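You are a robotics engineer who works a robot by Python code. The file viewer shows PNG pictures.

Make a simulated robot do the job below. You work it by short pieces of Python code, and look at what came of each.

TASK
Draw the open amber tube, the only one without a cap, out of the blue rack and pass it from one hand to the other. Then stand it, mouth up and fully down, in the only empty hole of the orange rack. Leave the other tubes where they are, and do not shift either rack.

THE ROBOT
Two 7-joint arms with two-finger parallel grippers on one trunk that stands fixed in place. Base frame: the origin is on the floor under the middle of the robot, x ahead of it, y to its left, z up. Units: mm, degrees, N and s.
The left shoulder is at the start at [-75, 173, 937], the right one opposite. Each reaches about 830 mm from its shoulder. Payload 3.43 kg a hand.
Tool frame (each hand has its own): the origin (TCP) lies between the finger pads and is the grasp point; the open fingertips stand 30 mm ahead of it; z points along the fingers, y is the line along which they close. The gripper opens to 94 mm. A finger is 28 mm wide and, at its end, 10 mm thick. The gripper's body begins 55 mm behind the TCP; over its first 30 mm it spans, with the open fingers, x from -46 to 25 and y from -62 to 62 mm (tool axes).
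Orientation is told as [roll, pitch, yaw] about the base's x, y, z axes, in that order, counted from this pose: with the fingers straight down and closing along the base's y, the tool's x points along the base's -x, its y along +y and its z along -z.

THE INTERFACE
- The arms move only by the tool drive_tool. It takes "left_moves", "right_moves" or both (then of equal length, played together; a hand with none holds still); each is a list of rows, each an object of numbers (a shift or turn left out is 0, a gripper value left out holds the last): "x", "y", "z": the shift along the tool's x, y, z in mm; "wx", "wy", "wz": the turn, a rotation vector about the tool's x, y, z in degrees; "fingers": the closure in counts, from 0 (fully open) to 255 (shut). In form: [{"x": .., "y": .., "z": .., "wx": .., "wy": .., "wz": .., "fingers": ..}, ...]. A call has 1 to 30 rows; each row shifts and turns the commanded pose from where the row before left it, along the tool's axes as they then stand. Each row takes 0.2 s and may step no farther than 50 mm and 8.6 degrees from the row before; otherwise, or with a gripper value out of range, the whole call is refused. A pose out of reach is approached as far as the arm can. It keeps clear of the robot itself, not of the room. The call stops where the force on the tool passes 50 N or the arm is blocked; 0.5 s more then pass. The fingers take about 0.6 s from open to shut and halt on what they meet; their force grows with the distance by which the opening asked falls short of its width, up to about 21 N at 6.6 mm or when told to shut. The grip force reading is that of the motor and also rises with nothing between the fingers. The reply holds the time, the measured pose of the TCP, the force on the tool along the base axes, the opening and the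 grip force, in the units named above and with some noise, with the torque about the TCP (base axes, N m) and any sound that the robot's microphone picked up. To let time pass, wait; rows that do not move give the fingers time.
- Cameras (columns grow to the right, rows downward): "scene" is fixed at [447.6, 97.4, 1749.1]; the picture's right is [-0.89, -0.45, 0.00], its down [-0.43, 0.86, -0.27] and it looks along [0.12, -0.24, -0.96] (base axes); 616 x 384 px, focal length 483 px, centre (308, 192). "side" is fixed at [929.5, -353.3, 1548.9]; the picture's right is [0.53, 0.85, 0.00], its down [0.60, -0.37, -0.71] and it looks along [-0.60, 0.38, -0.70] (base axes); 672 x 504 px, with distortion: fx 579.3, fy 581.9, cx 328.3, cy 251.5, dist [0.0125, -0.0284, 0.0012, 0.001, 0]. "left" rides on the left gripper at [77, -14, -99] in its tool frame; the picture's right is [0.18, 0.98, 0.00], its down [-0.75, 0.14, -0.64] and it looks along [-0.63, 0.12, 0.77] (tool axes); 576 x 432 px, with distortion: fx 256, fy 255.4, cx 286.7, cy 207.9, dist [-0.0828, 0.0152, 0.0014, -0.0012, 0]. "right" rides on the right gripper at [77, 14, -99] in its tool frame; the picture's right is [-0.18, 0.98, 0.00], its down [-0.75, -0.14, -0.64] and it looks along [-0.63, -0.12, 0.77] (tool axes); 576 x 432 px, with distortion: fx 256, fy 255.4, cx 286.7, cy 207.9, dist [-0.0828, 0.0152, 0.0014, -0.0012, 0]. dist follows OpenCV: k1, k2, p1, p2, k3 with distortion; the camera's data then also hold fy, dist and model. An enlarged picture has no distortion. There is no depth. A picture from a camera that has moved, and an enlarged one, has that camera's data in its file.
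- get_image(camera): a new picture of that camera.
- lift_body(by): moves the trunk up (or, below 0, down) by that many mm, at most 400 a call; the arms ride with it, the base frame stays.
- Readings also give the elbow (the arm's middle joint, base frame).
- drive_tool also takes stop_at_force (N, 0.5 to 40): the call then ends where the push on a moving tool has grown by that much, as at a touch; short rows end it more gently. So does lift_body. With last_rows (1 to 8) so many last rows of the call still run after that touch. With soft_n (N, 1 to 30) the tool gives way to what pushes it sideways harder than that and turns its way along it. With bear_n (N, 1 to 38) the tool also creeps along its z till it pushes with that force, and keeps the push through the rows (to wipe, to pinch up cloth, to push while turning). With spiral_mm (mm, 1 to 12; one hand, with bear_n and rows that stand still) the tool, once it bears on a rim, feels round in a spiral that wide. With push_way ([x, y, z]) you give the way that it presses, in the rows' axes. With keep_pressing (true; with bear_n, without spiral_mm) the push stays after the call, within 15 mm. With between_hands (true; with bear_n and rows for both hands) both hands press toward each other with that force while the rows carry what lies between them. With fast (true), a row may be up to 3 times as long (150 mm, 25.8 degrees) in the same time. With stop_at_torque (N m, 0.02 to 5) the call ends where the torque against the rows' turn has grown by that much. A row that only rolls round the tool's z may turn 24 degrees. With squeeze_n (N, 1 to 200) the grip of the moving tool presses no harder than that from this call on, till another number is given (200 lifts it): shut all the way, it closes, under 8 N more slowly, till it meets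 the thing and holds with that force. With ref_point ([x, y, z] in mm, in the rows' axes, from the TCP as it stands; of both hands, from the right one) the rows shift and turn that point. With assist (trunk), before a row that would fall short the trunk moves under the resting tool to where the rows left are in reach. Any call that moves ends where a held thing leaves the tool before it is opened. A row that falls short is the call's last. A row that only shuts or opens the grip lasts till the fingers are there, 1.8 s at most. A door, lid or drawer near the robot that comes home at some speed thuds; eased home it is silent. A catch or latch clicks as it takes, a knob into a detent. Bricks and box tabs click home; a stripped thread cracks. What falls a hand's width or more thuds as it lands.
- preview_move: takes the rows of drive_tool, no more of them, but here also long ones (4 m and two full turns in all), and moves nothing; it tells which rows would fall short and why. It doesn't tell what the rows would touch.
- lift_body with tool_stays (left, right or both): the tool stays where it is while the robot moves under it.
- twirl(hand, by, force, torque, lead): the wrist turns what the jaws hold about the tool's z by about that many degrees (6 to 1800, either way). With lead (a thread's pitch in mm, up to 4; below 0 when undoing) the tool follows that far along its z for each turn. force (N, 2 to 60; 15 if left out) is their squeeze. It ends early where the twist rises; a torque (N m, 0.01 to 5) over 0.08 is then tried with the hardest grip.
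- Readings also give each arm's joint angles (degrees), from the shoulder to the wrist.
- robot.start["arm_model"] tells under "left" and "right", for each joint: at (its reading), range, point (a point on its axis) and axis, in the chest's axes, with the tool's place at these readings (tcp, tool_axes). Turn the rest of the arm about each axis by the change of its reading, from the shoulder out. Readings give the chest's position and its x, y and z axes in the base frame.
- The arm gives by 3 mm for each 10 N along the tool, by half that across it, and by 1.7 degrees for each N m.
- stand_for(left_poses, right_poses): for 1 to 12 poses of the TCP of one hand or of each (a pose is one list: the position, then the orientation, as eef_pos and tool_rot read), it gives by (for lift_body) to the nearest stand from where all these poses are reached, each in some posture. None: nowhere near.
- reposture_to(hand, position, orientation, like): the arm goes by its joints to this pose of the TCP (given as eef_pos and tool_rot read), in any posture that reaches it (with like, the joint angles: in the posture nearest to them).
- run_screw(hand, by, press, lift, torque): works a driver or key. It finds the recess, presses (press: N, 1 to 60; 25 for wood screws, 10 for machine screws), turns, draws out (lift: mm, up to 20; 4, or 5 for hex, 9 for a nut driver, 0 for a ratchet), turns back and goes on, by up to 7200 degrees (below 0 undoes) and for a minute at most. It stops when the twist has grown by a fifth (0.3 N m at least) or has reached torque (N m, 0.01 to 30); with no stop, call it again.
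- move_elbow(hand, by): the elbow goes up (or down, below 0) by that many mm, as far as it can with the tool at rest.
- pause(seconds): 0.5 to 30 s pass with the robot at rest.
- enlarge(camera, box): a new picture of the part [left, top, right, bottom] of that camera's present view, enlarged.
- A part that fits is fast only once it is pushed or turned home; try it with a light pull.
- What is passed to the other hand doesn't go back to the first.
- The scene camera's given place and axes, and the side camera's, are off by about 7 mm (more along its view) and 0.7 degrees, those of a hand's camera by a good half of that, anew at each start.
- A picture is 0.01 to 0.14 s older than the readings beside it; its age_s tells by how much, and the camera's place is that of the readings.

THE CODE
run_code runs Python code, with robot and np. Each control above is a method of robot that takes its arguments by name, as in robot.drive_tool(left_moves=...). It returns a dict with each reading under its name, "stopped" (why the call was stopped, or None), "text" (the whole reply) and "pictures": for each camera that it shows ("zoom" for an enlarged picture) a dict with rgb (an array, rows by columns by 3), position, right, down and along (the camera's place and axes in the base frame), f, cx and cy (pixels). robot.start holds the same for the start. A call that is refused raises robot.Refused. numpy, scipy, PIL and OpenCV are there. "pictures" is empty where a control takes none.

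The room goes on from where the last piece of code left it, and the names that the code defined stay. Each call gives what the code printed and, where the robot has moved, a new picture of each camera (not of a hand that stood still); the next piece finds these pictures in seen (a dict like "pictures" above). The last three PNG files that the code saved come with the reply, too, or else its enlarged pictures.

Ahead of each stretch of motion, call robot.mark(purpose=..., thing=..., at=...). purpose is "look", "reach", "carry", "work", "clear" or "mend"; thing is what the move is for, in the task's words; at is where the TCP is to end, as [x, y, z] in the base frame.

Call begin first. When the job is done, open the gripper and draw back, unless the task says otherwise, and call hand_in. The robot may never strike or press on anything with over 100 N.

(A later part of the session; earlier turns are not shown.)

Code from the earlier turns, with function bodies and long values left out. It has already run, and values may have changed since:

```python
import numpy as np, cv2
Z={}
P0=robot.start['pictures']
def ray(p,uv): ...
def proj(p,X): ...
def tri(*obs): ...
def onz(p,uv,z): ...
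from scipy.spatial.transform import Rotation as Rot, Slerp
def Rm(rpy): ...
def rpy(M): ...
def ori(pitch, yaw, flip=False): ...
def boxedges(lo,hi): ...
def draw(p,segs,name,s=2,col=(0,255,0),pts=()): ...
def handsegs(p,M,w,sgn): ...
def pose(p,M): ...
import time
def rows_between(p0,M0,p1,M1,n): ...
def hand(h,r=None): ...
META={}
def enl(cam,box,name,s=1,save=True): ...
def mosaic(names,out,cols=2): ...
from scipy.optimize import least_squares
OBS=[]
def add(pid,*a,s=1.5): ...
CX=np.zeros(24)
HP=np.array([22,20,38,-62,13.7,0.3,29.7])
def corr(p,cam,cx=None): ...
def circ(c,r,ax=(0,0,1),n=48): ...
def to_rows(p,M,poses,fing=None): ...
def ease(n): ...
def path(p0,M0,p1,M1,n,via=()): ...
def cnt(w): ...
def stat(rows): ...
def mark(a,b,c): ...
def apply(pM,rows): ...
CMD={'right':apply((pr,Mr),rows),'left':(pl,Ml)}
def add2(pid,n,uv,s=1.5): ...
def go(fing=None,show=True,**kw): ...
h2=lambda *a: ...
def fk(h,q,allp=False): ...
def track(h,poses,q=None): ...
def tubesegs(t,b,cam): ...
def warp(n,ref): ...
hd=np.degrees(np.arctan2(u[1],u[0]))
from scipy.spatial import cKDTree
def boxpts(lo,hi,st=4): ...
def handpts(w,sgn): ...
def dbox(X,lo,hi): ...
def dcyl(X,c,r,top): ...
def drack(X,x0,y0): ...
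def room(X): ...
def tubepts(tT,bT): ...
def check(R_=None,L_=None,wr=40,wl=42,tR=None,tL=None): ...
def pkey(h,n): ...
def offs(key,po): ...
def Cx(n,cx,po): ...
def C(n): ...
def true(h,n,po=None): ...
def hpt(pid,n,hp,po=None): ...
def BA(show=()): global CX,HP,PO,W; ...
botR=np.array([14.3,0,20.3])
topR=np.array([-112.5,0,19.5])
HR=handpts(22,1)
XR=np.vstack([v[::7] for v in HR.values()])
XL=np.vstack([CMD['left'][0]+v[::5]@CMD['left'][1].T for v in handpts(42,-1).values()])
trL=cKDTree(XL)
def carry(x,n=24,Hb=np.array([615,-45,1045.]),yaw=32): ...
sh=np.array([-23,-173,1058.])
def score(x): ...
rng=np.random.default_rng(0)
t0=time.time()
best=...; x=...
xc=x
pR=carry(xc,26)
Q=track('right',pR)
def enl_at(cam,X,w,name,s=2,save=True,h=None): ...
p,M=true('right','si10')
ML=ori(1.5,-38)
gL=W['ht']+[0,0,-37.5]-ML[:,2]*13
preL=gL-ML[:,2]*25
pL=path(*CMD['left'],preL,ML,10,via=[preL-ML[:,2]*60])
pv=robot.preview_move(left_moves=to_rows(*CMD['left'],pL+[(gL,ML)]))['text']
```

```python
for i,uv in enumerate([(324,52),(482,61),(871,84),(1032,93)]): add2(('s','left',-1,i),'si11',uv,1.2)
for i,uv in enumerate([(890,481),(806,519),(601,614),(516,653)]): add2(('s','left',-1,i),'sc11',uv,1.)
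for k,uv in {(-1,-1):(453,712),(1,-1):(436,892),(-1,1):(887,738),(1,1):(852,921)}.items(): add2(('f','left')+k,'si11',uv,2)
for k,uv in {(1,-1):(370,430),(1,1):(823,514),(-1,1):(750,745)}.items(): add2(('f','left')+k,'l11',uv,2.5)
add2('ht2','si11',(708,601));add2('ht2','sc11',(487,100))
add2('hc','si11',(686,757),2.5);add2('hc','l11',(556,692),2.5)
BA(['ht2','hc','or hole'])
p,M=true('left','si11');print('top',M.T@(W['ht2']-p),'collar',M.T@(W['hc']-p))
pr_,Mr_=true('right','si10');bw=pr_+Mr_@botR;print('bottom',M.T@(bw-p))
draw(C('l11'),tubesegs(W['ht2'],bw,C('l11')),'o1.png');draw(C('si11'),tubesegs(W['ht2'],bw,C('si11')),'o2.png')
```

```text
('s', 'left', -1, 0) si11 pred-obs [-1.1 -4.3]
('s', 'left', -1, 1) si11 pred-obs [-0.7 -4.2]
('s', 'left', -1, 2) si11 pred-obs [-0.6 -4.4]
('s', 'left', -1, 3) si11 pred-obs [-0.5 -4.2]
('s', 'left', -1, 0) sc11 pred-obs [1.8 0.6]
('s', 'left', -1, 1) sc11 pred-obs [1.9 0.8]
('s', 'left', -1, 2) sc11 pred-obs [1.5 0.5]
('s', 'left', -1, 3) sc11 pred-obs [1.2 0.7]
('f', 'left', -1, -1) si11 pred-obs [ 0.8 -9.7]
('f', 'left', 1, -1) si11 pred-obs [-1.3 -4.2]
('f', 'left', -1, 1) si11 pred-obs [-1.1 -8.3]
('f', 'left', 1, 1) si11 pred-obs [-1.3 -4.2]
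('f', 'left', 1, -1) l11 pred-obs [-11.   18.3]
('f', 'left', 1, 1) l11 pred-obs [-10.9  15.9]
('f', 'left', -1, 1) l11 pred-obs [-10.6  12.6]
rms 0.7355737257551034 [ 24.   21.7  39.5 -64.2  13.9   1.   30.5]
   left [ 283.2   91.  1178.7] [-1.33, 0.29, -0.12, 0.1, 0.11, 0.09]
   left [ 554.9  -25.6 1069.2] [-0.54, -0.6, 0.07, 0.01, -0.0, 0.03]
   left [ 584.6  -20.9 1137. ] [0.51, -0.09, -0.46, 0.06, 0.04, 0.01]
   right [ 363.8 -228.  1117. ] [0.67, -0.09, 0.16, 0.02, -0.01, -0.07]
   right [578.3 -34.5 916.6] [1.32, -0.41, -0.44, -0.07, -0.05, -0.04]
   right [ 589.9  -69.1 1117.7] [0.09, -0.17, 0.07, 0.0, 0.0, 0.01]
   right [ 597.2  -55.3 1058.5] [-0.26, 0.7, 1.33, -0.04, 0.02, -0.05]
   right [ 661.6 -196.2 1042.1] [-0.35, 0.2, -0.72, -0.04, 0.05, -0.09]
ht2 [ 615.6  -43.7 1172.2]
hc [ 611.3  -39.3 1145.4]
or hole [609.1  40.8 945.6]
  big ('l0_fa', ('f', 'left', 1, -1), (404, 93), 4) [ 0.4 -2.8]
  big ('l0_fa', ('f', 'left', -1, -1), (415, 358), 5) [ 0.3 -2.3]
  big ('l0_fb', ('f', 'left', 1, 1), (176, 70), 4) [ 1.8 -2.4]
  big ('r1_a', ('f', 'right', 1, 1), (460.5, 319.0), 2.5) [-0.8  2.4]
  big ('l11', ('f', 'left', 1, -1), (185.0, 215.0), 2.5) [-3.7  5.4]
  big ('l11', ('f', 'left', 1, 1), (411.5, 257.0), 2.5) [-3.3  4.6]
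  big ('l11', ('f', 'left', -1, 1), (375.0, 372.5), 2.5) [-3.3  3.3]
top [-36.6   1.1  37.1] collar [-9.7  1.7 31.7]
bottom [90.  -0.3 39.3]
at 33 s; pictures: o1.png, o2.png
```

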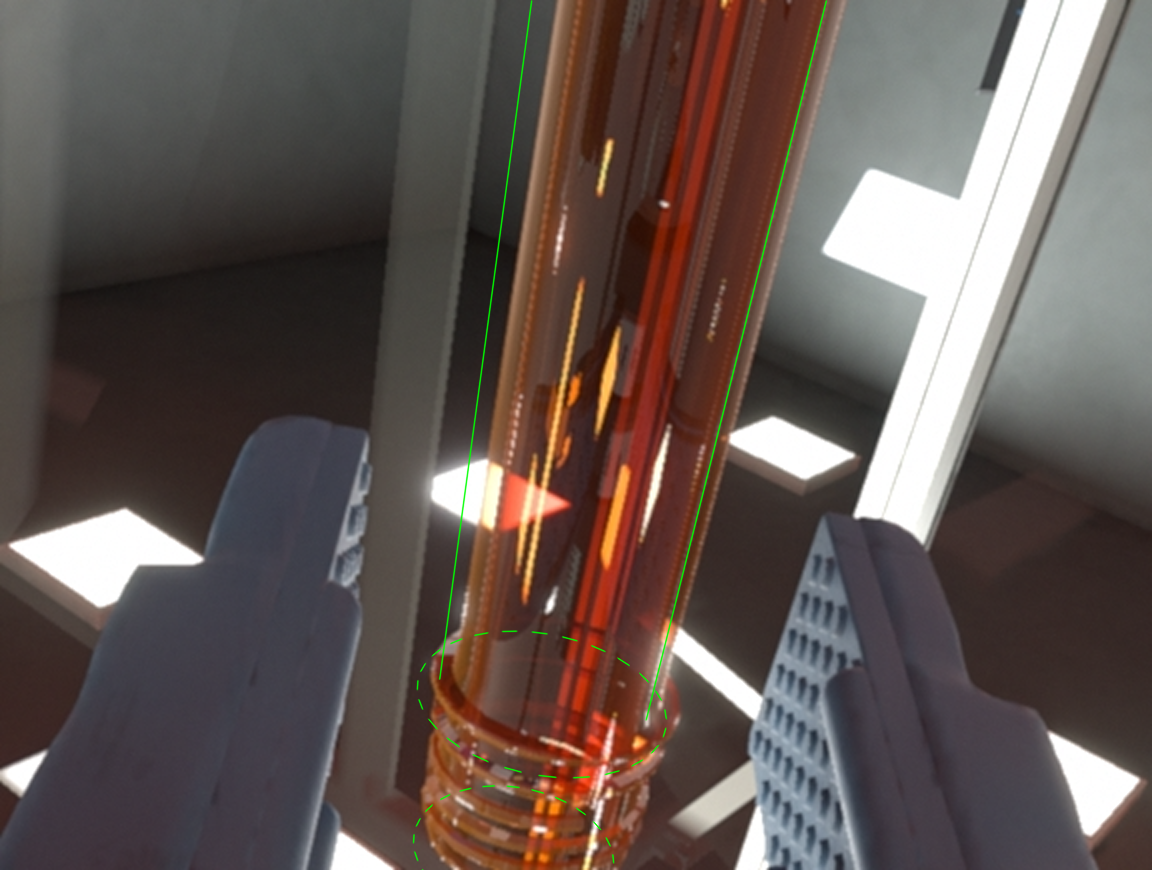

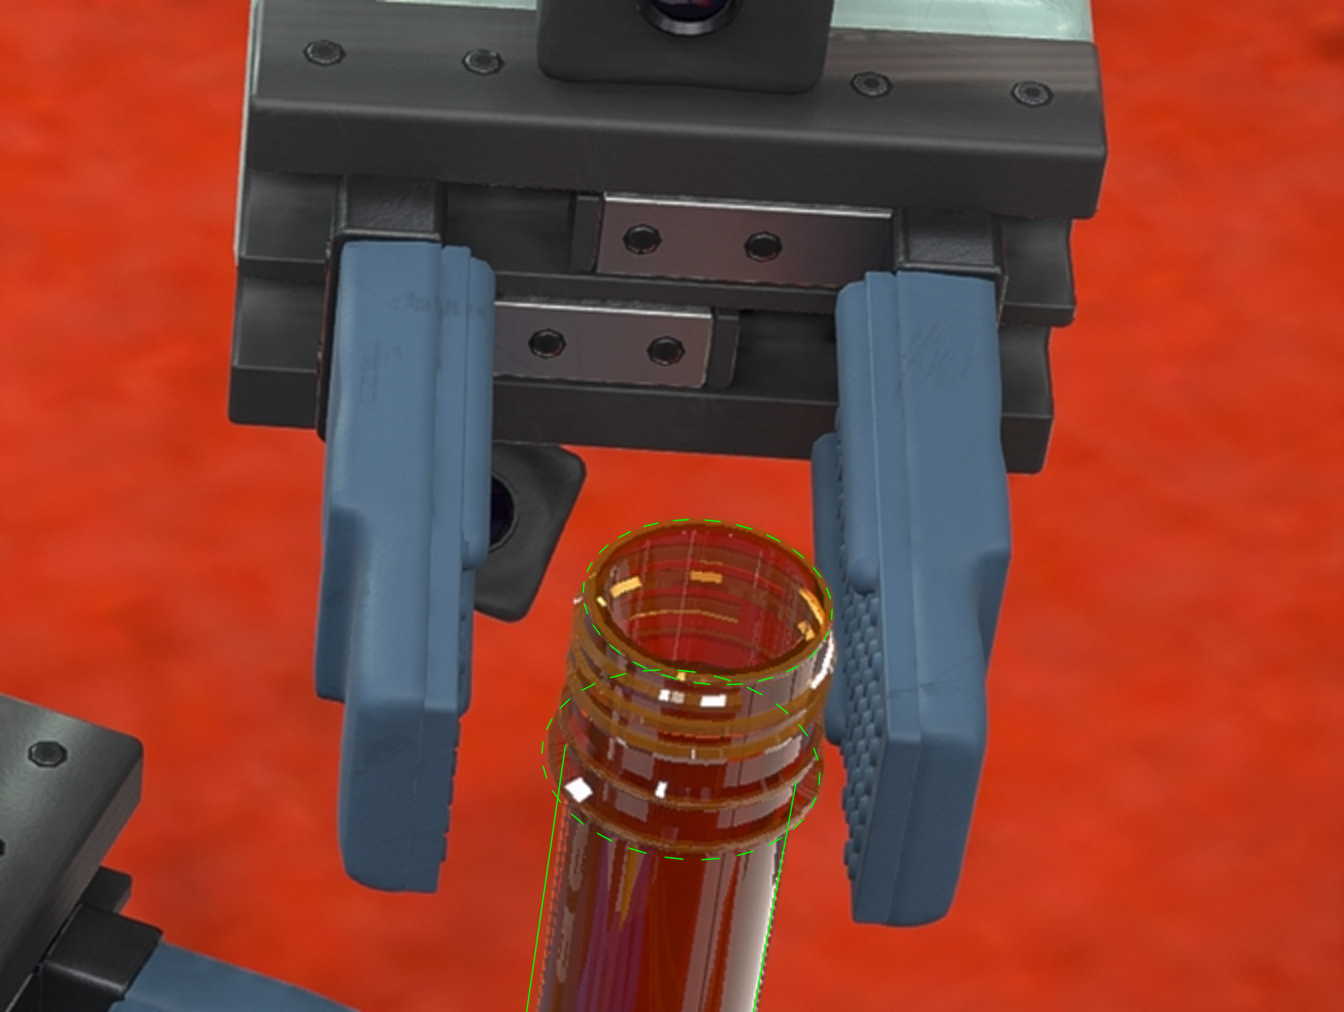

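```python
for n_ in ('p0_left','l0_fa','l0_fb','l0_or','l4','l10','l11','r0_fa','r1_a','r3','r7','r7b','r10'):
    c=Z[n_];p,M=META[n_][META[n_]['cam']]
    print(n_,M.T@(c['position']-p),np.round(M.T@c['along'],4).tolist(),np.round(M.T@c['right'],4).tolist(),c['f'],c['cx'],c['cy'])
cl=seen['left'];Z['l11f']=cl;META['l11f']=META['l11']
for k,uv in {(1,-1):(370,430),(1,1):(823,514),(-1,1):(750,745)}.items():
    o,d=ray(Z['l11'],h2(*uv));print(k,proj(cl,o+100*d))
for k,uv in {(1,-1):(812-576,210),(1,1):(1020-576,250)}.items():
    o,d=ray(Z['l10'],uv);print('l10',k,META['l10']['left'][1].T@d*100)
for k,uv in {(1,-1):(370,430),(1,1):(823,514)}.items():
    o,d=ray(Z['l11'],h2(*uv));print('l11',k,META['l11']['left'][1].T@d*100)
```

```text
p0_left [ 76.4 -14.9 -99.7] [-0.6315, 0.1197, 0.7661] [0.1835, 0.983, -0.0023] 256.0 286.7 207.9
l0_fa [ 76.4 -14.9 -99.7] [-0.6315, 0.1197, 0.7661] [0.1835, 0.983, -0.0023] 1442.4 919.2 550.9
l0_fb [ 76.4 -14.9 -99.7] [-0.6315, 0.1197, 0.7661] [0.1835, 0.983, -0.0023] 1451.6 -332.4 347.8
l0_or [ 76.4 -14.9 -99.7] [-0.6315, 0.1197, 0.7661] [0.1835, 0.983, -0.0023] 1514.0 579.7 78.9
l4 [ 78.3 -15.1 -98.4] [-0.6295, 0.1199, 0.7677] [0.1853, 0.9827, -0.0016] 397.2 263.9 351.8
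l10 [ 77.2 -11.6 -99. ] [-0.6314, 0.1183, 0.7663] [0.1846, 0.9828, 0.0002] 645.3 332.2 391.5
l11 [ 79.6 -13.4 -98.6] [-0.6301, 0.1195, 0.7672] [0.1837, 0.983, -0.0023] 708.0 292.1 414.1
r0_fa [ 78.2  14.5 -97.5] [-0.6313, -0.1179, 0.7665] [-0.1848, 0.9827, -0.001] 1458.3 923.0 347.8
r1_a [ 79.9  15.2 -98.7] [-0.6315, -0.1194, 0.7662] [-0.1826, 0.9832, 0.0027] 876.8 347.7 548.2
r3 [ 80.5  14.2 -99.1] [-0.6305, -0.117, 0.7672] [-0.1834, 0.9831, -0.0009] 512.1 312.9 450.9
r7 [ 75.9  15.1 -97.5] [-0.6304, -0.1193, 0.7671] [-0.1849, 0.9828, 0.001] 721.5 277.6 226.4
r7b [ 75.9  15.1 -97.5] [-0.6304, -0.1193, 0.7671] [-0.1849, 0.9828, 0.001] 567.1 256.3 260.0
r10 [ 77.4  16.  -98.8] [-0.6304, -0.1203, 0.7669] [-0.1842, 0.9829, 0.0027] 657.7 278.5 232.5
(1, -1) [248.3 136.7]
(1, 1) [329.5 151.7]
(-1, 1) [316.6 192.9]
l10 (1, -1) [-42.6  -6.5  90.2]
l10 (1, 1) [-41.8  24.8  87.4]
l11 (1, -1) [-42.5  -6.5  90.3]
l11 (1, 1) [-41.6  24.5  87.6]
at 33 s; pictures: none, as the robot has not moved
```

```python
NOM={}
for h,ns in (('left',['p0_left','l4','l10','l11']),('right',['r0_fa','r1_a','r3','r7','r10'])):
    A=np.mean([META[n][h][1].T@np.array([Z[n]['right'],Z[n]['down'],Z[n]['along']]).T for n in ns],0)
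    NOM[h]=(np.mean([META[n][h][1].T@(Z[n]['position']-META[n][h][0]) for n in ns],0),Rot.from_matrix(A).as_matrix())
def from_cam(h,c):
    M=Rot.from_matrix(np.array([c['right'],c['down'],c['along']]).T).as_matrix()@NOM[h][1].T
    return c['position']-M@NOM[h][0],M
HO=np.zeros(12);CP={}
def reg():
    for n in Z:
        h=META[n]['cam']
        if h in('left','right'): CP[pkey(h,n)]=from_cam(h,Z[n])
def true(h,n,ho=None):
    o=(HO if ho is None else ho)[6*(h=='right'):][:6];p,M=CP[pkey(h,n)]
    return p+M@o[:3],M@Rot.from_rotvec(o[3:],degrees=True).as_matrix()
def C(n): return corr(Z[n],META[n]['cam'])
def BA(show=()):
    global CX,HP,W,HO
    reg();O=[o for o in OBS if isinstance(o[1],str) or pkey(o[1][1],o[0]) in CP]
    ids=sorted({o[1] for o in O if isinstance(o[1],str)})
    X0=[tri(*[(C(o[0]),o[2]) for o in O if o[1]==k])[0] for k in ids]
    pics=sorted({o[0] for o in O})
    sig=np.array([5,5,8,.5,.5,.5]*2+[3,3,5,.35,.35,.35]*2);K=43;ix={k:i for i,k in enumerate(ids)}
    def f(x):
        cs={n:corr(Z[n],META[n]['cam'],x[:24]) for n in pics};hp=x[24:31];X=x[K:].reshape(-1,3)
        r=[(proj(cs[n],X[ix[k]] if isinstance(k,str) else hpt(k,n,hp,x[31:K]))-uv)/s for n,k,uv,s in O]
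        return np.concatenate(r+[x[:24]/sig,(hp-[22,20,38,-62,13.7,0.3,29.7])/[5,5,5,5,.7,1,.5],(x[31:K].reshape(-1,6)/[2,2,2,.15,.15,.15]).ravel()])
    s=least_squares(f,np.concatenate([CX,HP,HO,np.ravel(X0)]),max_nfev=7)
    CX=s.x[:24];HP=s.x[24:31];HO=s.x[31:K];W=dict(zip(ids,s.x[K:].reshape(-1,3)))
    print('rms',np.sqrt(np.mean(s.fun**2)),HP,np.round(HO,2).tolist())
    for k in show: print(k,W[k])
    for i,o in enumerate(O):
        if np.abs(s.fun[2*i:2*i+2]).max()>1.7: print('  big',o,s.fun[2*i:2*i+2])
BA(['ht2','hc','or hole','or top near right','or top near left','or top far right','amber top','tj'])
p,M=true('left','si11');print('top',M.T@(W['ht2']-p),'collar',M.T@(W['hc']-p));print('true-CMD',p-CMD['left'][0])
pr_,Mr_=true('right','si10');bw=pr_+Mr_@botR;print('bottom',M.T@(bw-p),'top in right',Mr_.T@(W['ht']-pr_))
draw(C('l11'),tubesegs(W['ht2'],bw,C('l11')),'o1.png')
```

```text
rms 0.4669484569339783 [ 24.7  21.6  39.4 -64.4  13.8   0.9  29.7] [0.42, -0.61, -0.86, -0.06, 0.21, -0.06, 0.84, 0.65, 0.33, 0.03, -0.03, -0.01]
ht2 [ 614.3  -43.3 1170.9]
hc [ 614.6  -43.3 1150.3]
or hole [607.7  40.1 947.1]
or top near right [586.5  20.7 948.5]
or top near left [586.1  59.5 948.3]
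or top far right [780.6  21.  948.1]
amber top [ 674.8 -196.8  995.5]
tj [808.8 150.3 850.7]
top [-37.2   1.   36.7] collar [-16.6   1.1  37.5]
true-CMD [-1.5 -0.3 -0.2]
bottom [89.4  0.2 39.8] top in right [-112.    -0.3   20.8]
at 33 s; pictures: o1.png
```

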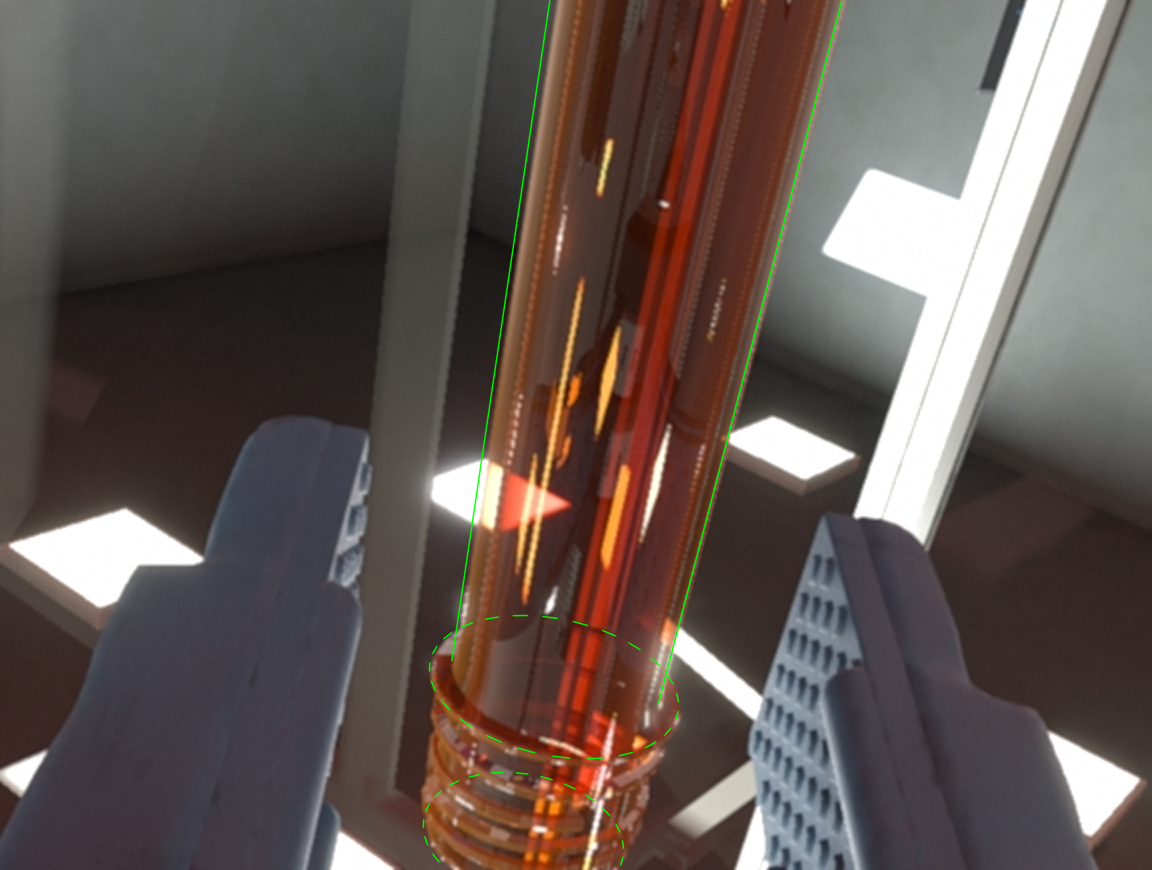

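```python
def now(h):
    n='now_%s_%d'%(h,len(Z));enl(h,[185,65,385,235],n,save=False);reg();return true(h,n),n
ML2=ML@Rot.from_euler('z',-0.3,degrees=True).as_matrix()
gL=CMD['left'][0]+ML@np.array([-1.1,1.0,24.7])
mark('reach','open amber tube',gL)
r=go(left=path(*CMD['left'],gL,ML2,4),show=False)
(p,M),n_=now('left');c=M.T@(W['hc']-p);print('collar in left',c,r['left_wrist_force'])
if abs(c[1])<1 and -17.5<c[0]<-14.6 and abs(c[2]-13)<3:
    r=go(left=[CMD['left']],fing={'left':255},squeeze_n=20)
enl_at('side',W['ht']+[-10,8,-40],135,'si12',1);enl('left',[185,85,385,235],'l12',1);
```

```text
stopped: None {'left': array([-0.8, -1.1,  0.7])}
collar in left [-14.5   1.8  11.9] [0.4, 0.7, 0.5]
at 34 s; pictures: scene, left, side, si12.png, l12.png
```

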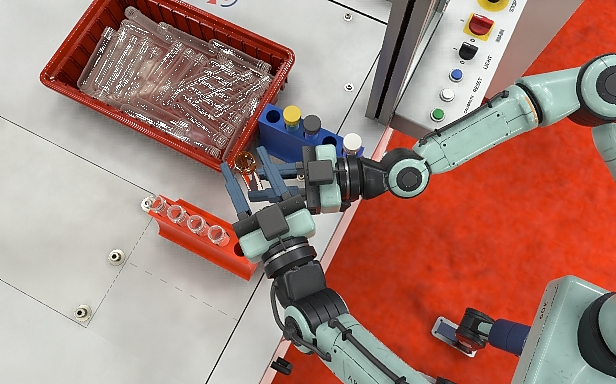

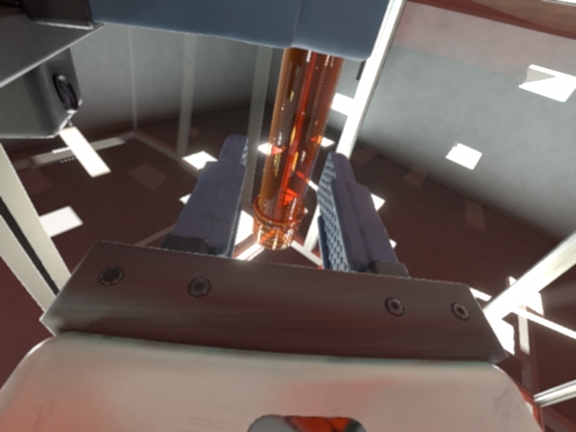

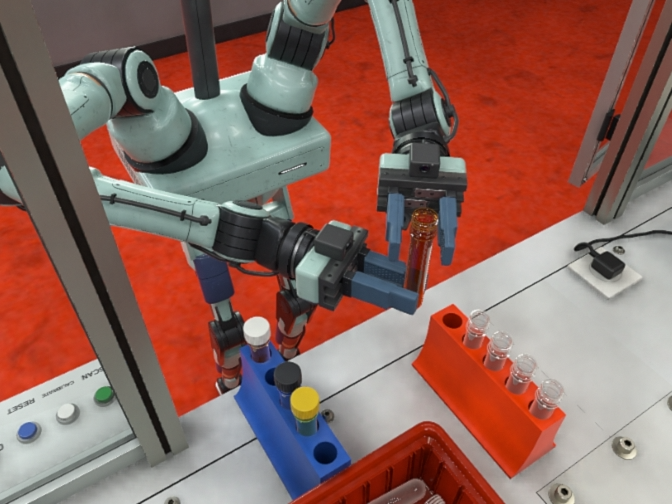

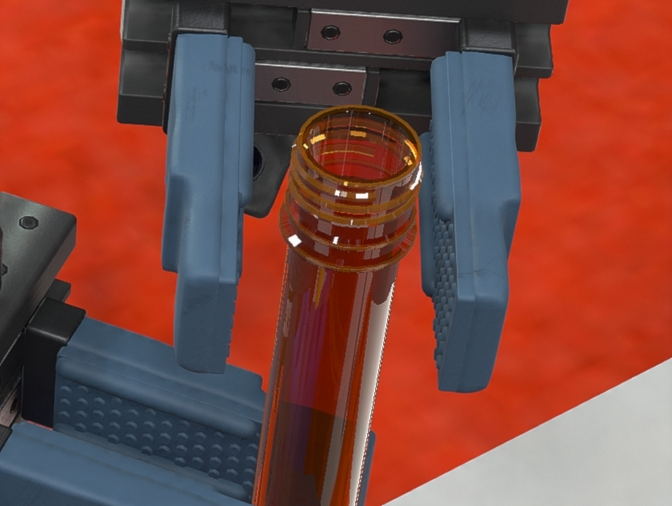

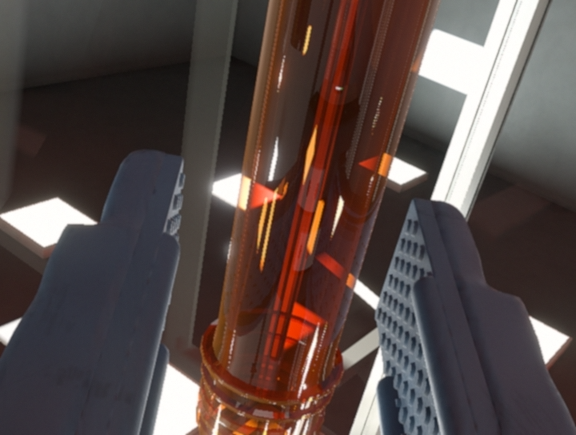

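```python
(p,M),n_=now('left');c=M.T@(W['hc']-p);print('collar in left',c)
gL=CMD['left'][0]+ML@np.array([c[0]+15.8,c[1]*0.9,0])
mark('reach','open amber tube',gL)
r=go(left=[(gL,ML2)]*3,fing={'left':[cnt(34),cnt(29),255]},squeeze_n=20)
(p,M),n_=now('left');print('collar in left',M.T@(W['hc']-p))
enl_at('side',W['ht']+[-10,8,-40],135,'si13',1);enl('left',[185,105,385,255],'l13',1);
```

```text
collar in left [-14.5   1.8  11.9]
t: 35.0
left_eef_pos: [605.2, -35.8, 1134.3]
left_tool_rot: [-11.8, -88.4, -26.3]
left_wrist_force: [0.5, -0.5, 0.7]
left_mean force: [0.19, 0.28, 0.23]
left_torque: [-0.05, 0.0, 0.0]
left_width: 22.2
left_grasp_force: 21.2
left_joint angles: [-30.5, 38.3, -23.3, 92.3, -42.3, -41.8, 26.7]
left_elbow: [197.8, 156.9, 1298.7]
right_eef_pos: [597.3, -55.0, 1058.4]
right_tool_rot: [164.4, -89.9, -132.4]
right_wrist_force: [-0.2, 0.0, -0.1]
right_mean force: [0.09, 0.25, -0.53]
right_torque: [0.0, -0.01, -0.02]
right_width: 22.3
right_grasp_force: 20.9
right_joint angles: [40.3, 60.0, 65.5, 102.0, -20.8, -25.7, -55.7]
right_elbow: [224.3, -374.0, 1126.2]
left joints allow a turn about the tool's z of: [290.0, -360.0]
trunk travel left (down, up): [-332.0, 3.0]
chest position: [-53.0, 0.2, 1060.0]
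chest axes: [[0.9973, 0.0, -0.074], [0.0, 1.0, 0.0], [0.074, 0.0, 0.9973]]
stopped: None {'left': array([-1.4, -2.1,  0.2])}
collar in left [-15.1  -0.7  12.7]
at 35 s; pictures: scene, right, left, side, si13.png, l13.png
```

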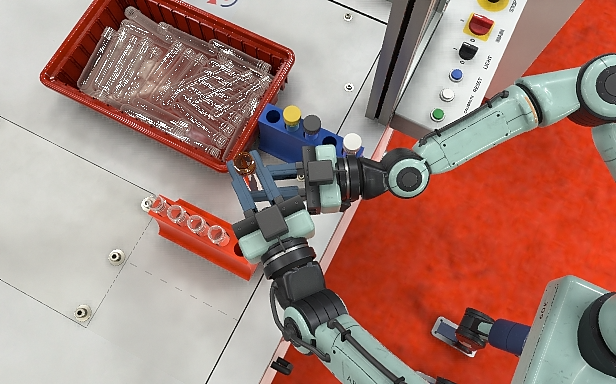

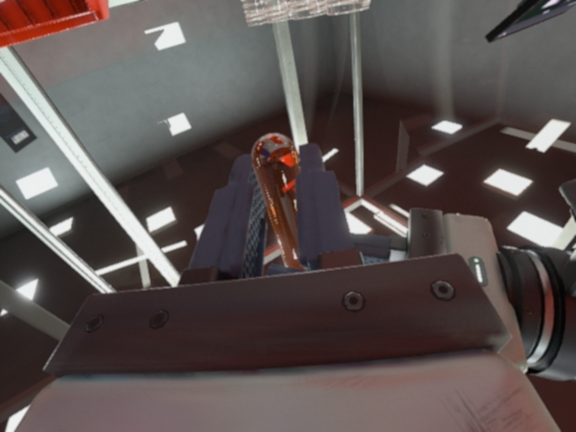

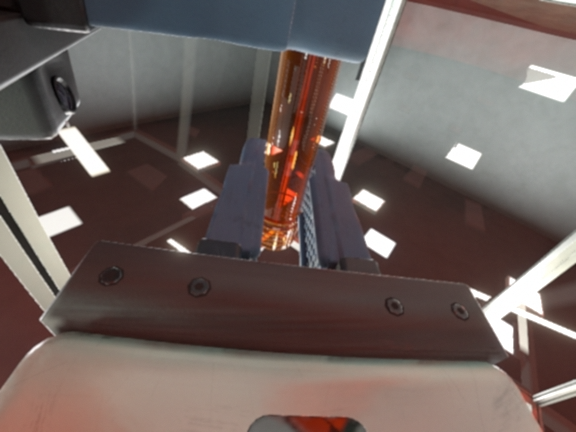

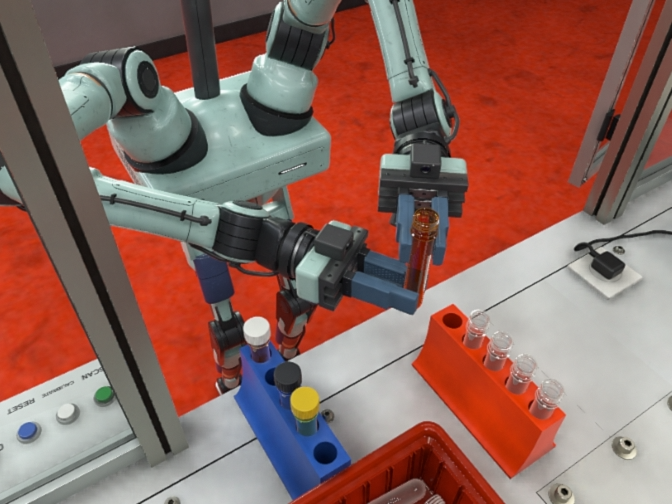

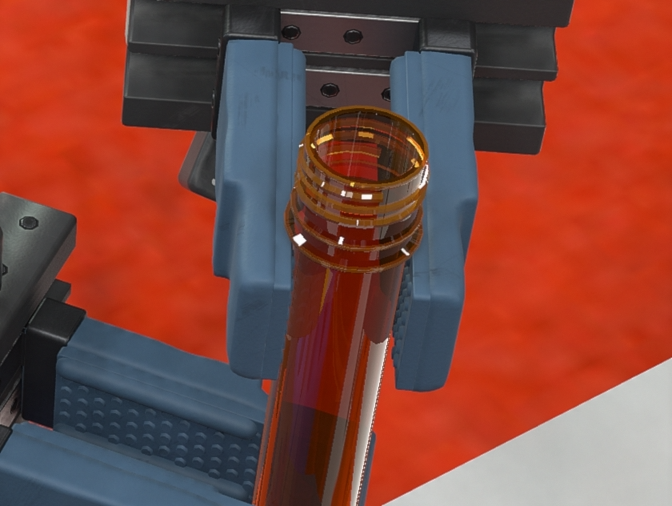

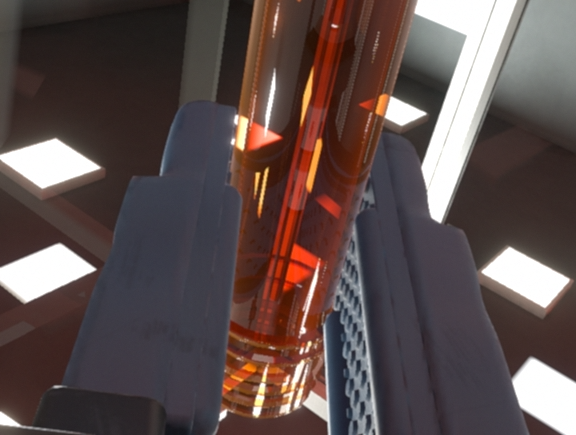

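```python
p0,M0=CMD['right'];pe=np.array([520,-105,1068.]);Me=ori(22,34)
pR=[(p0,M0)]+path(p0,M0,pe,Me,8)
print(check(pR,None,48,22,tL=(np.array([-36,0,12.]),np.array([91,0,15.]))))
pv=robot.preview_move(right_moves=to_rows(p0,M0,pR))['text'];print(pv)
if pv=='every row is in reach':
    mark('clear','open amber tube',pe)
    r=go(right=pR,fing={'right':cnt(48)})
    enl_at('side',W['ht']+[-5,4,-65],165,'si14');enl_at('scene',W['ht']+[-12,10,-60],125,'sc14');enl('left',[140,0,440,255],'l14',2);
```

```text
{'Rfingers-Lbody': (33.7, 3), 'Rfingers-Ltube': (10.4, 0), 'Rbody-Lbody': (27.6, 1)}
every row is in reach
t: 37.5
left_eef_pos: [605.2, -35.8, 1134.2]
left_tool_rot: [-10.1, -88.4, -28.0]
left_wrist_force: [0.2, 0.0, 0.7]
left_torque: [-0.02, 0.0, 0.03]
left_width: 22.2
left_grasp_force: 20.8
left_joint angles: [-30.5, 38.3, -23.3, 92.3, -42.3, -41.8, 26.6]
left_elbow: [197.8, 156.9, 1298.7]
right_eef_pos: [520.6, -106.2, 1068.4]
right_tool_rot: [-0.2, -68.1, 34.3]
right_wrist_force: [-1.2, 0.2, -1.2]
right_torque: [0.04, -0.03, 0.03]
right_width: 47.8
right_grasp_force: 0.1
right_joint angles: [47.8, 30.5, 61.2, 114.2, -3.0, -7.9, -49.2]
right_elbow: [134.3, -370.2, 1261.9]
right joints allow a turn about the tool's z of: [350.0, -200.0]
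trunk travel left (down, up): [-332.0, 3.0]
chest position: [-53.0, 0.2, 1060.0]
chest axes: [[0.9973, 0.0, -0.074], [0.0, 1.0, 0.0], [0.074, 0.0, 0.9973]]
stopped: None {'right': array([ 0.6, -1.2,  0.4])}
at 38 s; pictures: scene, right, side, si14.png, sc14.png, l14.png
```

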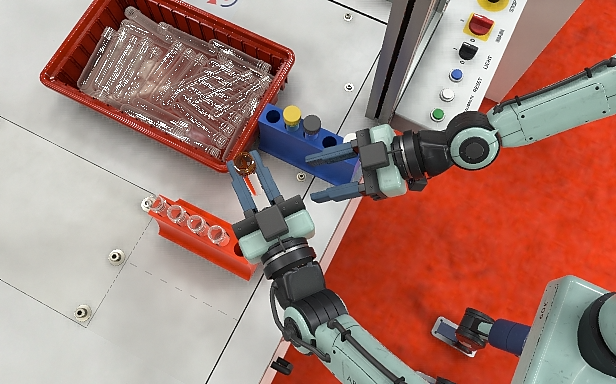

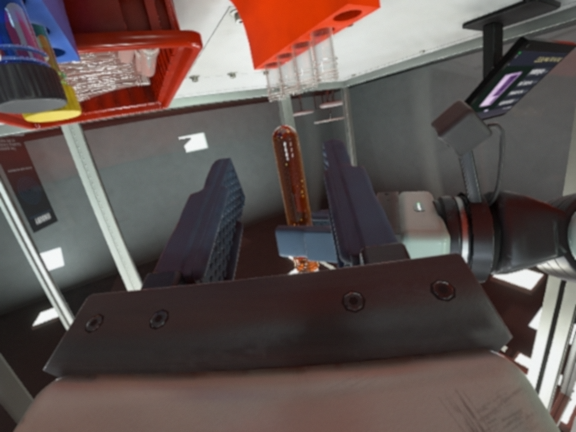

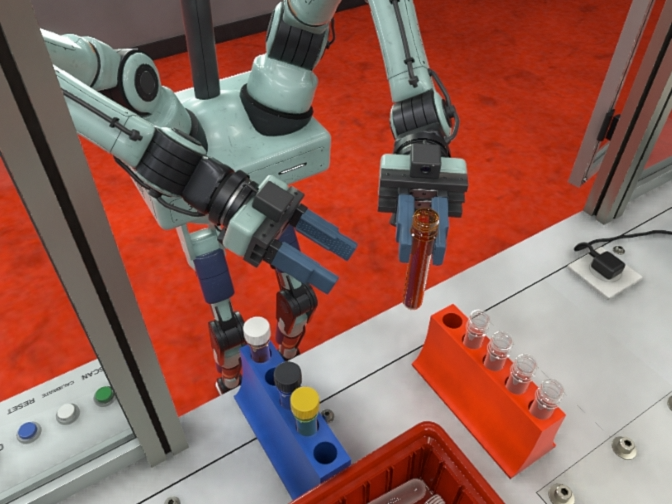

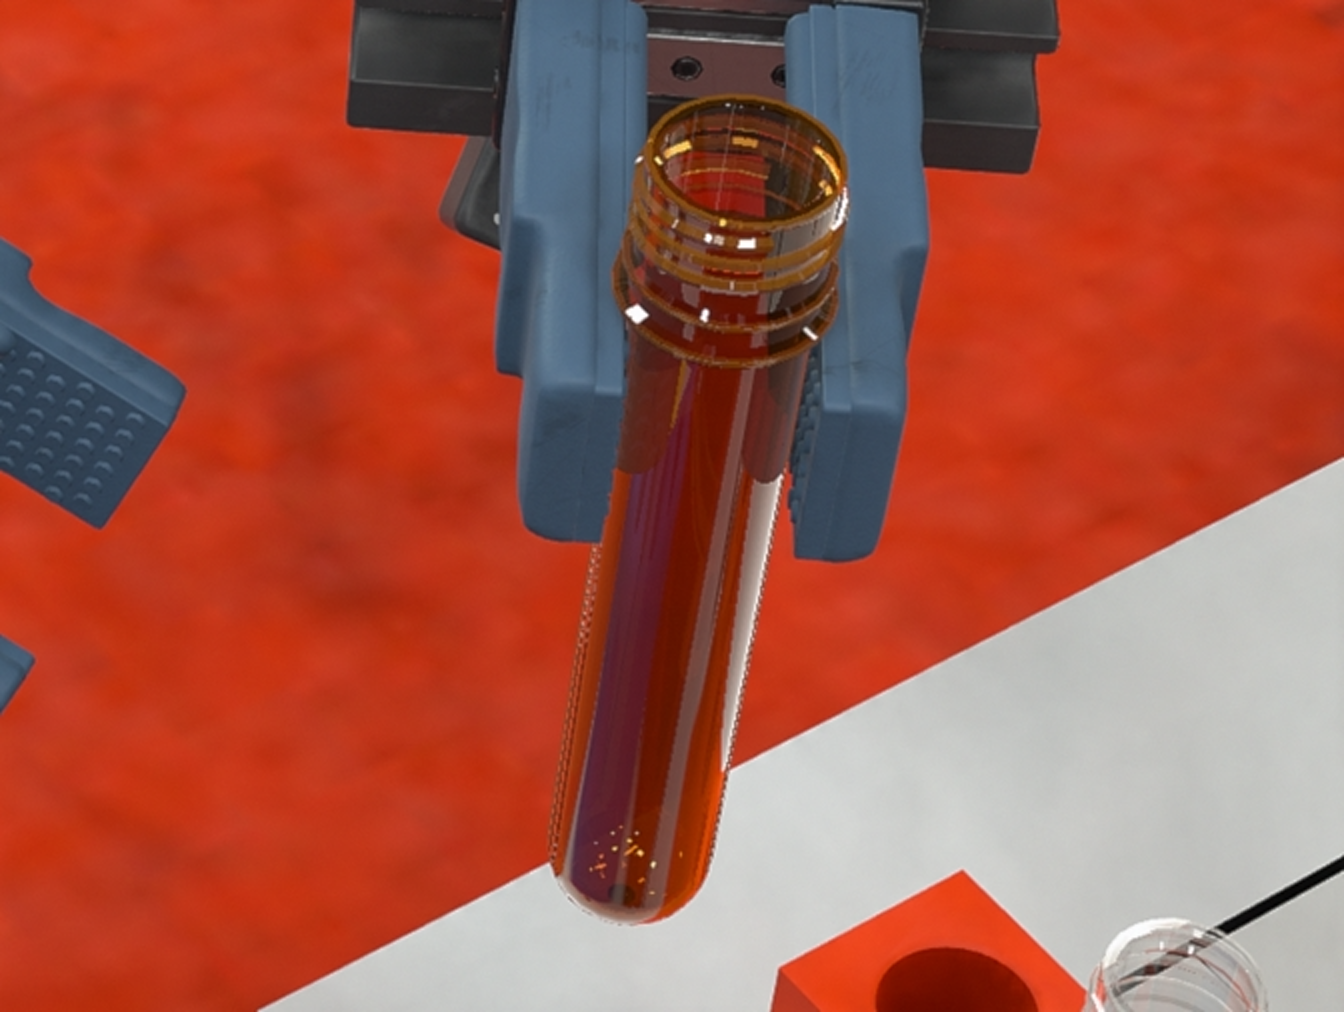

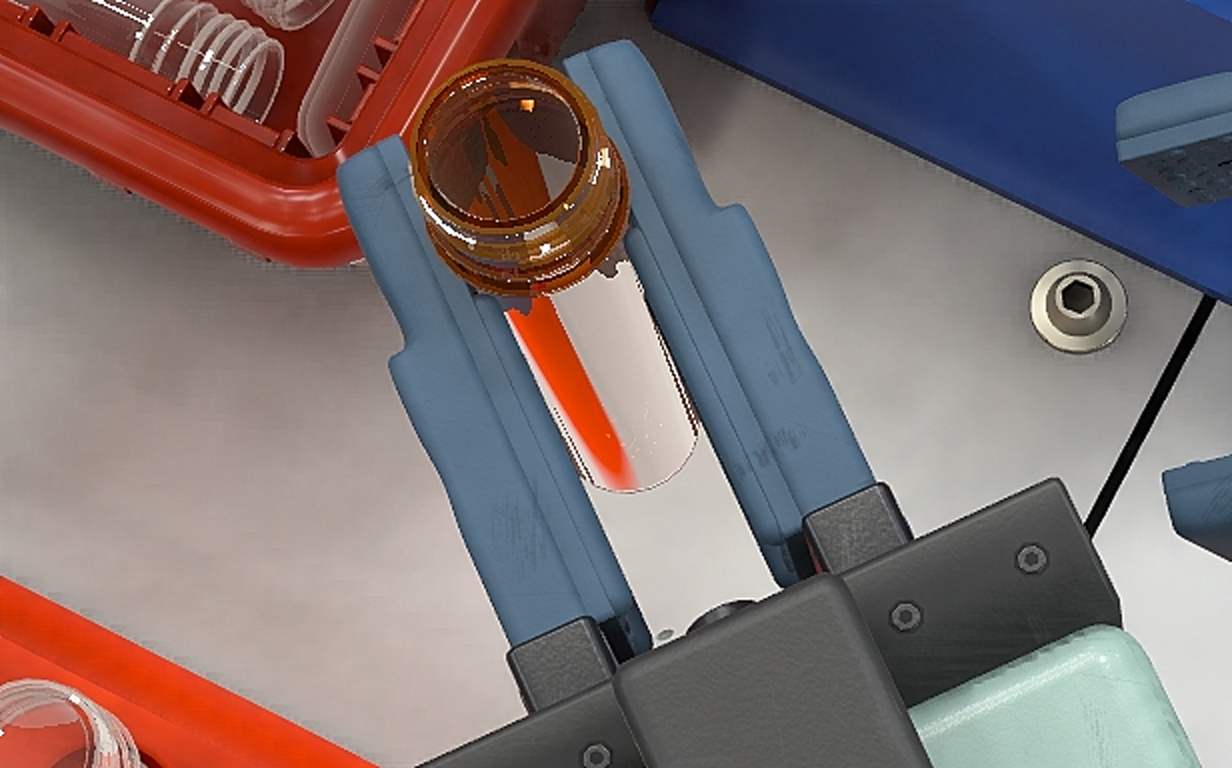

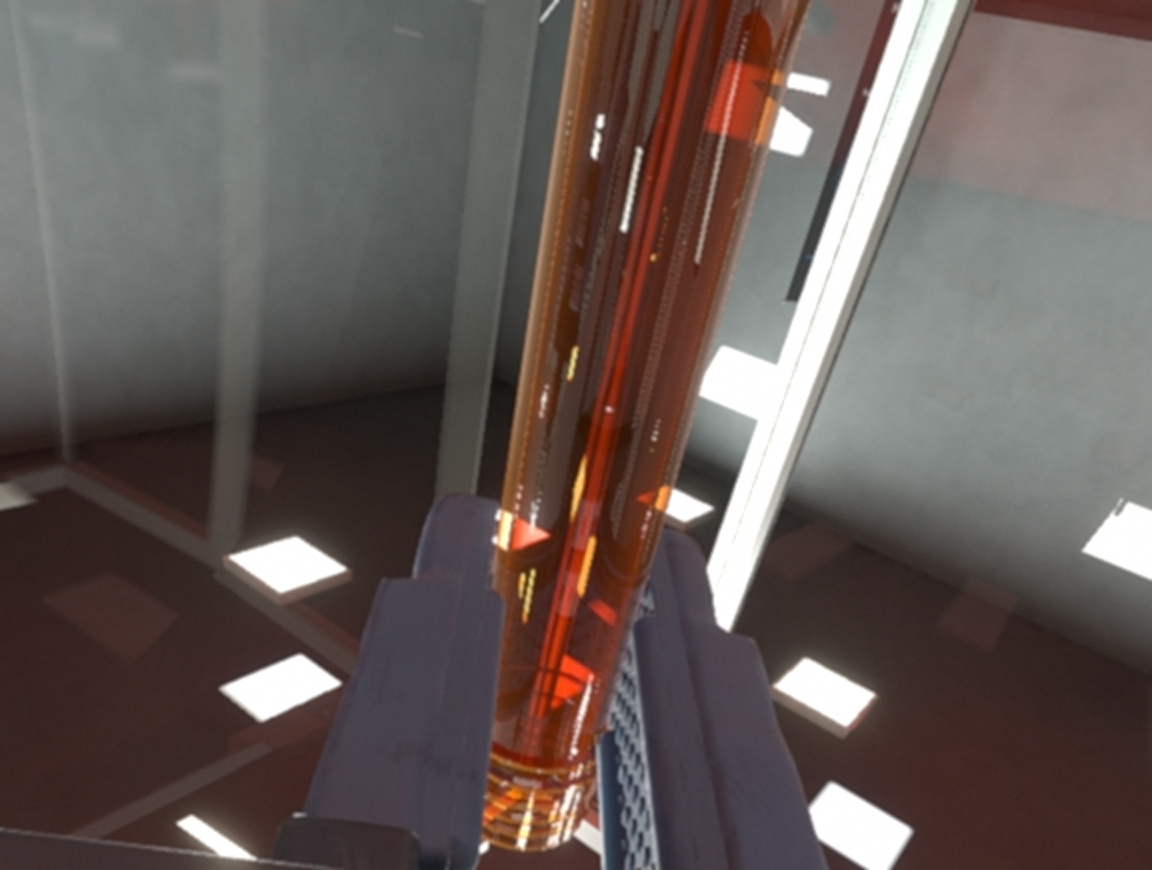

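```python
enl('right',[200,115,410,275],'r14',2);enl('right',[290,0,390,75],'r14b',2);
```

```text
at 38 s; pictures: r14.png, r14b.png
```

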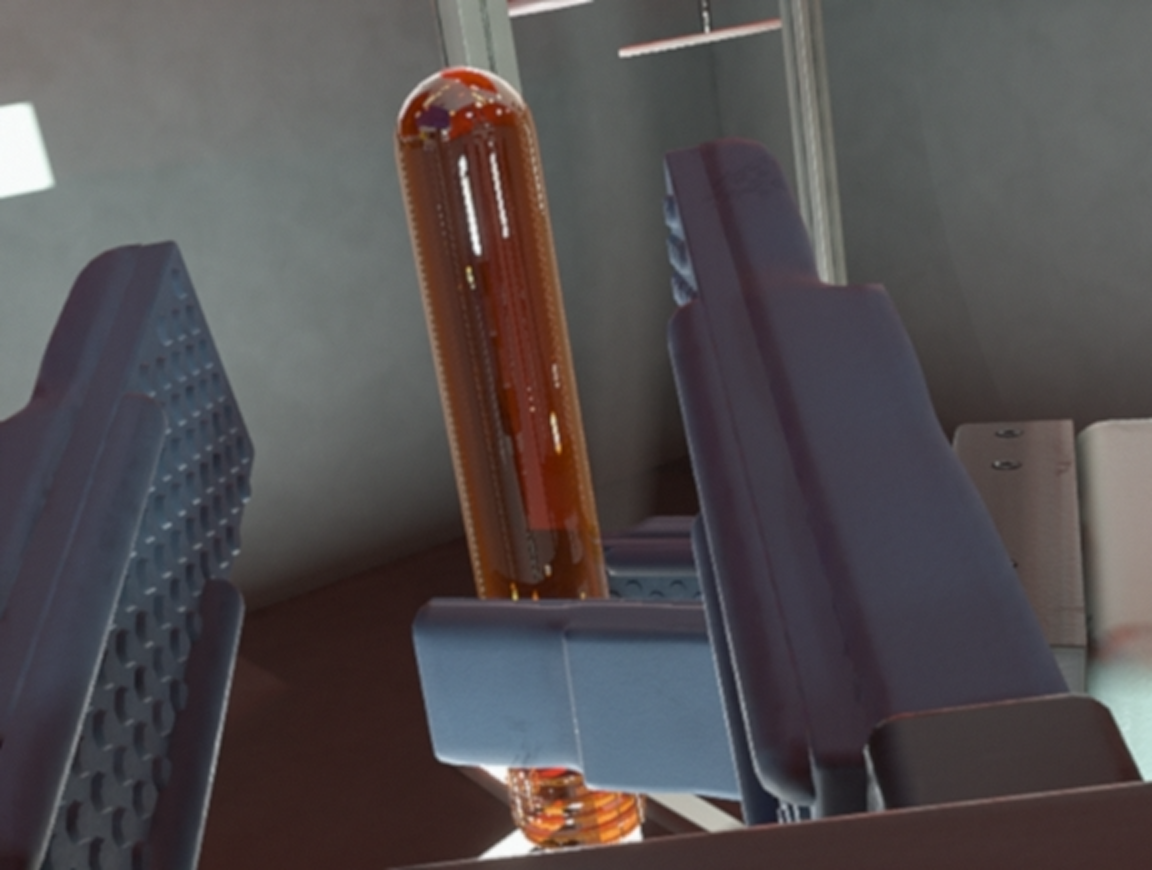

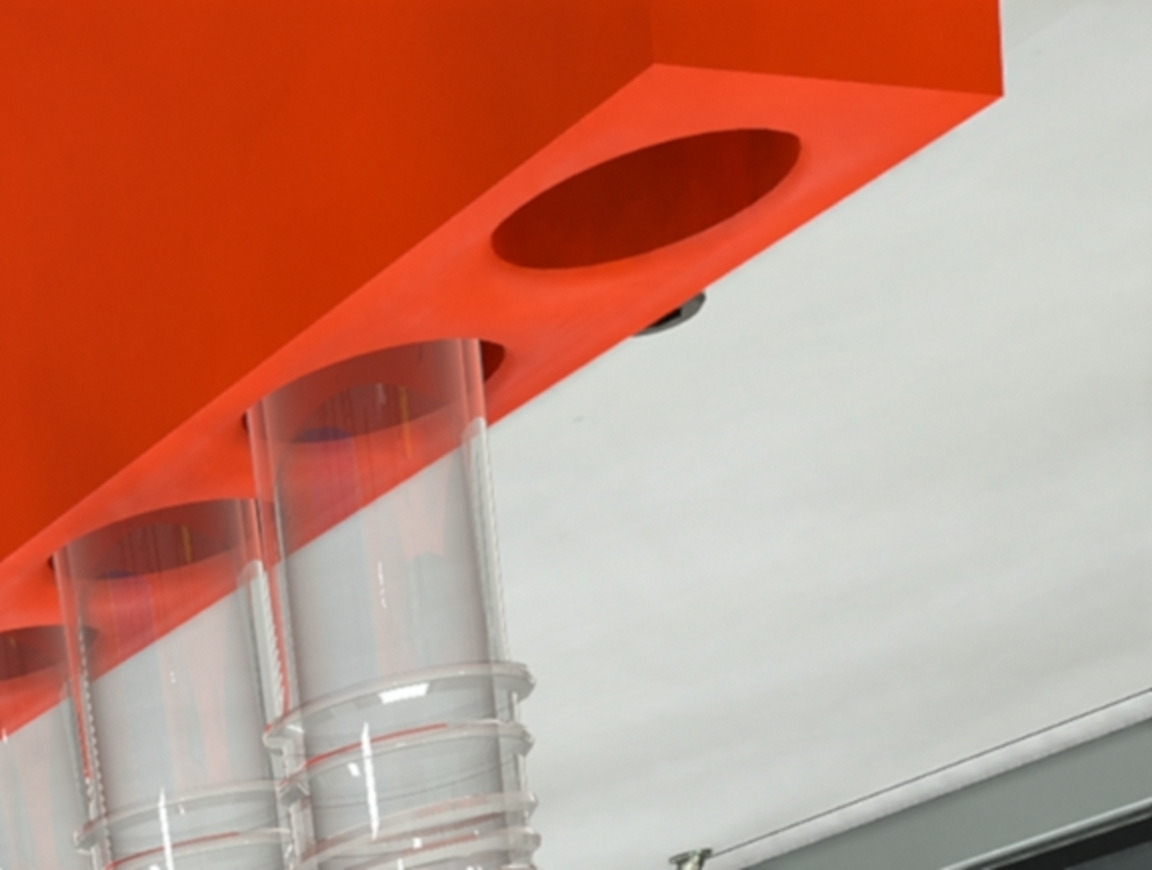

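```python
reg()
add2('or hole','r14b',(645,200),2);add2('or top near right','r14b',(655,64),2);add2('or top near left','r14b',(1004,96),2)
for i,uv in enumerate([(1031,558),(905,616),(597,757)]): add2(('s','left',-1,i),'sc14',uv,1.2)
add2('lb','r14',(465.5,135));add2('lb','si14',(633,843));add2('lb','sc14',(628,422))
add2('lt','si14',(746,162));add2('lt','sc14',(507,146))
BA(['lb','lt','or hole','or top near right','or top near left'])
p,M=true('left','l14');topL=M.T@(W['lt']-p);botL=M.T@(W['lb']-p);print(topL,botL,'true-CMD',p-CMD['left'][0])
def align(a,b):
    a=a/np.linalg.norm(a);v=np.cross(a,b);s=np.linalg.norm(v)
    return Rot.from_rotvec(v/s*np.arctan2(s,a@b)).as_matrix()
Q=Rot.from_euler('z',27,degrees=True).as_matrix()@align(W['lt']-W['lb'],np.array([0,0,1.]))
HZ=np.mean([W[k][2] for k in('or top near right','or top near left')]);HOLE=np.r_[W['or hole'][:2],HZ]
Mh=Q@CMD['left'][1];ph=HOLE+[0,0,11.5+8]-Q@M@botL+0.6*(CMD['left'][0]-p)
pL=path(*CMD['left'],ph,Mh,13,via=[ph+[-10,-5,60]])
print(check(None,pL,48,22,tL=(topL,botL)));print(check(None,[(ph-[0,0,93],Mh)],48,34))
pv=robot.preview_move(left_moves=to_rows(*CMD['left'],pL+[(ph-[0,0,95],Mh)]))['text'];print(pv,ph)
if pv=='every row is in reach' and abs(np.linalg.norm(topL-botL)-127)<2:
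    mark('carry','open amber tube',ph-[0,0,94])
    r=go(left=pL)
    enl_at('side',HOLE+[-5,0,65],150,'si15');enl('right',[260,0,460,190],'r15',2)
    (p,M),n_=now('left');print('bottom-hole',p+M@botL-HOLE,'top-hole',p+M@topL-HOLE)
```

```text
or hole r14b pred-obs [-1.1  0.1]
or top near right r14b pred-obs [-1.3  3.4]
or top near left r14b pred-obs [-0.3  1.7]
('s', 'left', -1, 0) sc14 pred-obs [-0.3 -2.4]
('s', 'left', -1, 1) sc14 pred-obs [-0.5 -2.6]
('s', 'left', -1, 2) sc14 pred-obs [-1.7 -2.4]
rms 0.48638851965424623 [ 24.7  21.6  39.4 -64.5  13.8   0.9  29.7] [0.51, -0.53, -0.89, -0.05, 0.22, -0.06, 0.8, 0.56, 0.46, 0.02, -0.02, -0.0]
lb [ 613.5  -42.4 1044.5]
lt [ 615.1  -42.3 1170.8]
or hole [607.7  40.4 946.9]
or top near right [586.4  20.9 948. ]
or top near left [586.2  59.7 947.9]
[-35.8   0.1  11.9] [90.5  0.1 14.7] true-CMD [-2.1 -0.9  1.2]
{'Ltube-clear': (15.0, 12), 'Ltube-orange': (9.1, 12)}
{'Lfingers-orange': (2.5, 0), 'Lfingers-clear': (10.2, 0), 'Lcam-table': (17.6, 0)}
every row is in reach [ 596.5   43.3 1057.5]
t: 40.6
left_eef_pos: [597.5, 42.5, 1057.1]
left_tool_rot: [20.7, -88.9, -31.5]
left_wrist_force: [0.3, 0.5, -0.4]
left_torque: [0.02, 0.0, -0.02]
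left_width: 22.2
left_grasp_force: 21.3
left_joint angles: [-38.3, 44.6, -33.2, 106.8, 2.0, -54.8, 0.7]
left_elbow: [204.4, 113.9, 1288.5]
right_eef_pos: [520.7, -106.4, 1068.5]
right_tool_rot: [-0.4, -68.2, 34.5]
right_wrist_force: [0.3, 0.1, 0.8]
right_torque: [0.0, -0.01, 0.0]
right_width: 47.8
right_grasp_force: 0.1
right_joint angles: [47.9, 30.7, 61.2, 114.4, -3.1, -8.0, -49.3]
right_elbow: [136.3, -369.6, 1262.5]
left joints allow a turn about the tool's z of: [280.0, -320.0]
trunk travel left (down, up): [-332.0, 3.0]
chest position: [-52.3, 0.2, 1060.6]
chest axes: [[0.9974, 0.0, -0.0724], [0.0, 1.0, 0.0], [0.0724, 0.0, 0.9974]]
stopped: None {'left': array([ 1. , -0.8, -0.4])}
bottom-hole [ 0.5 -1.6 17.7] top-hole [  0.4  -2.3 144. ]
at 41 s; pictures: scene, left, side, si15.png, r15.png
```

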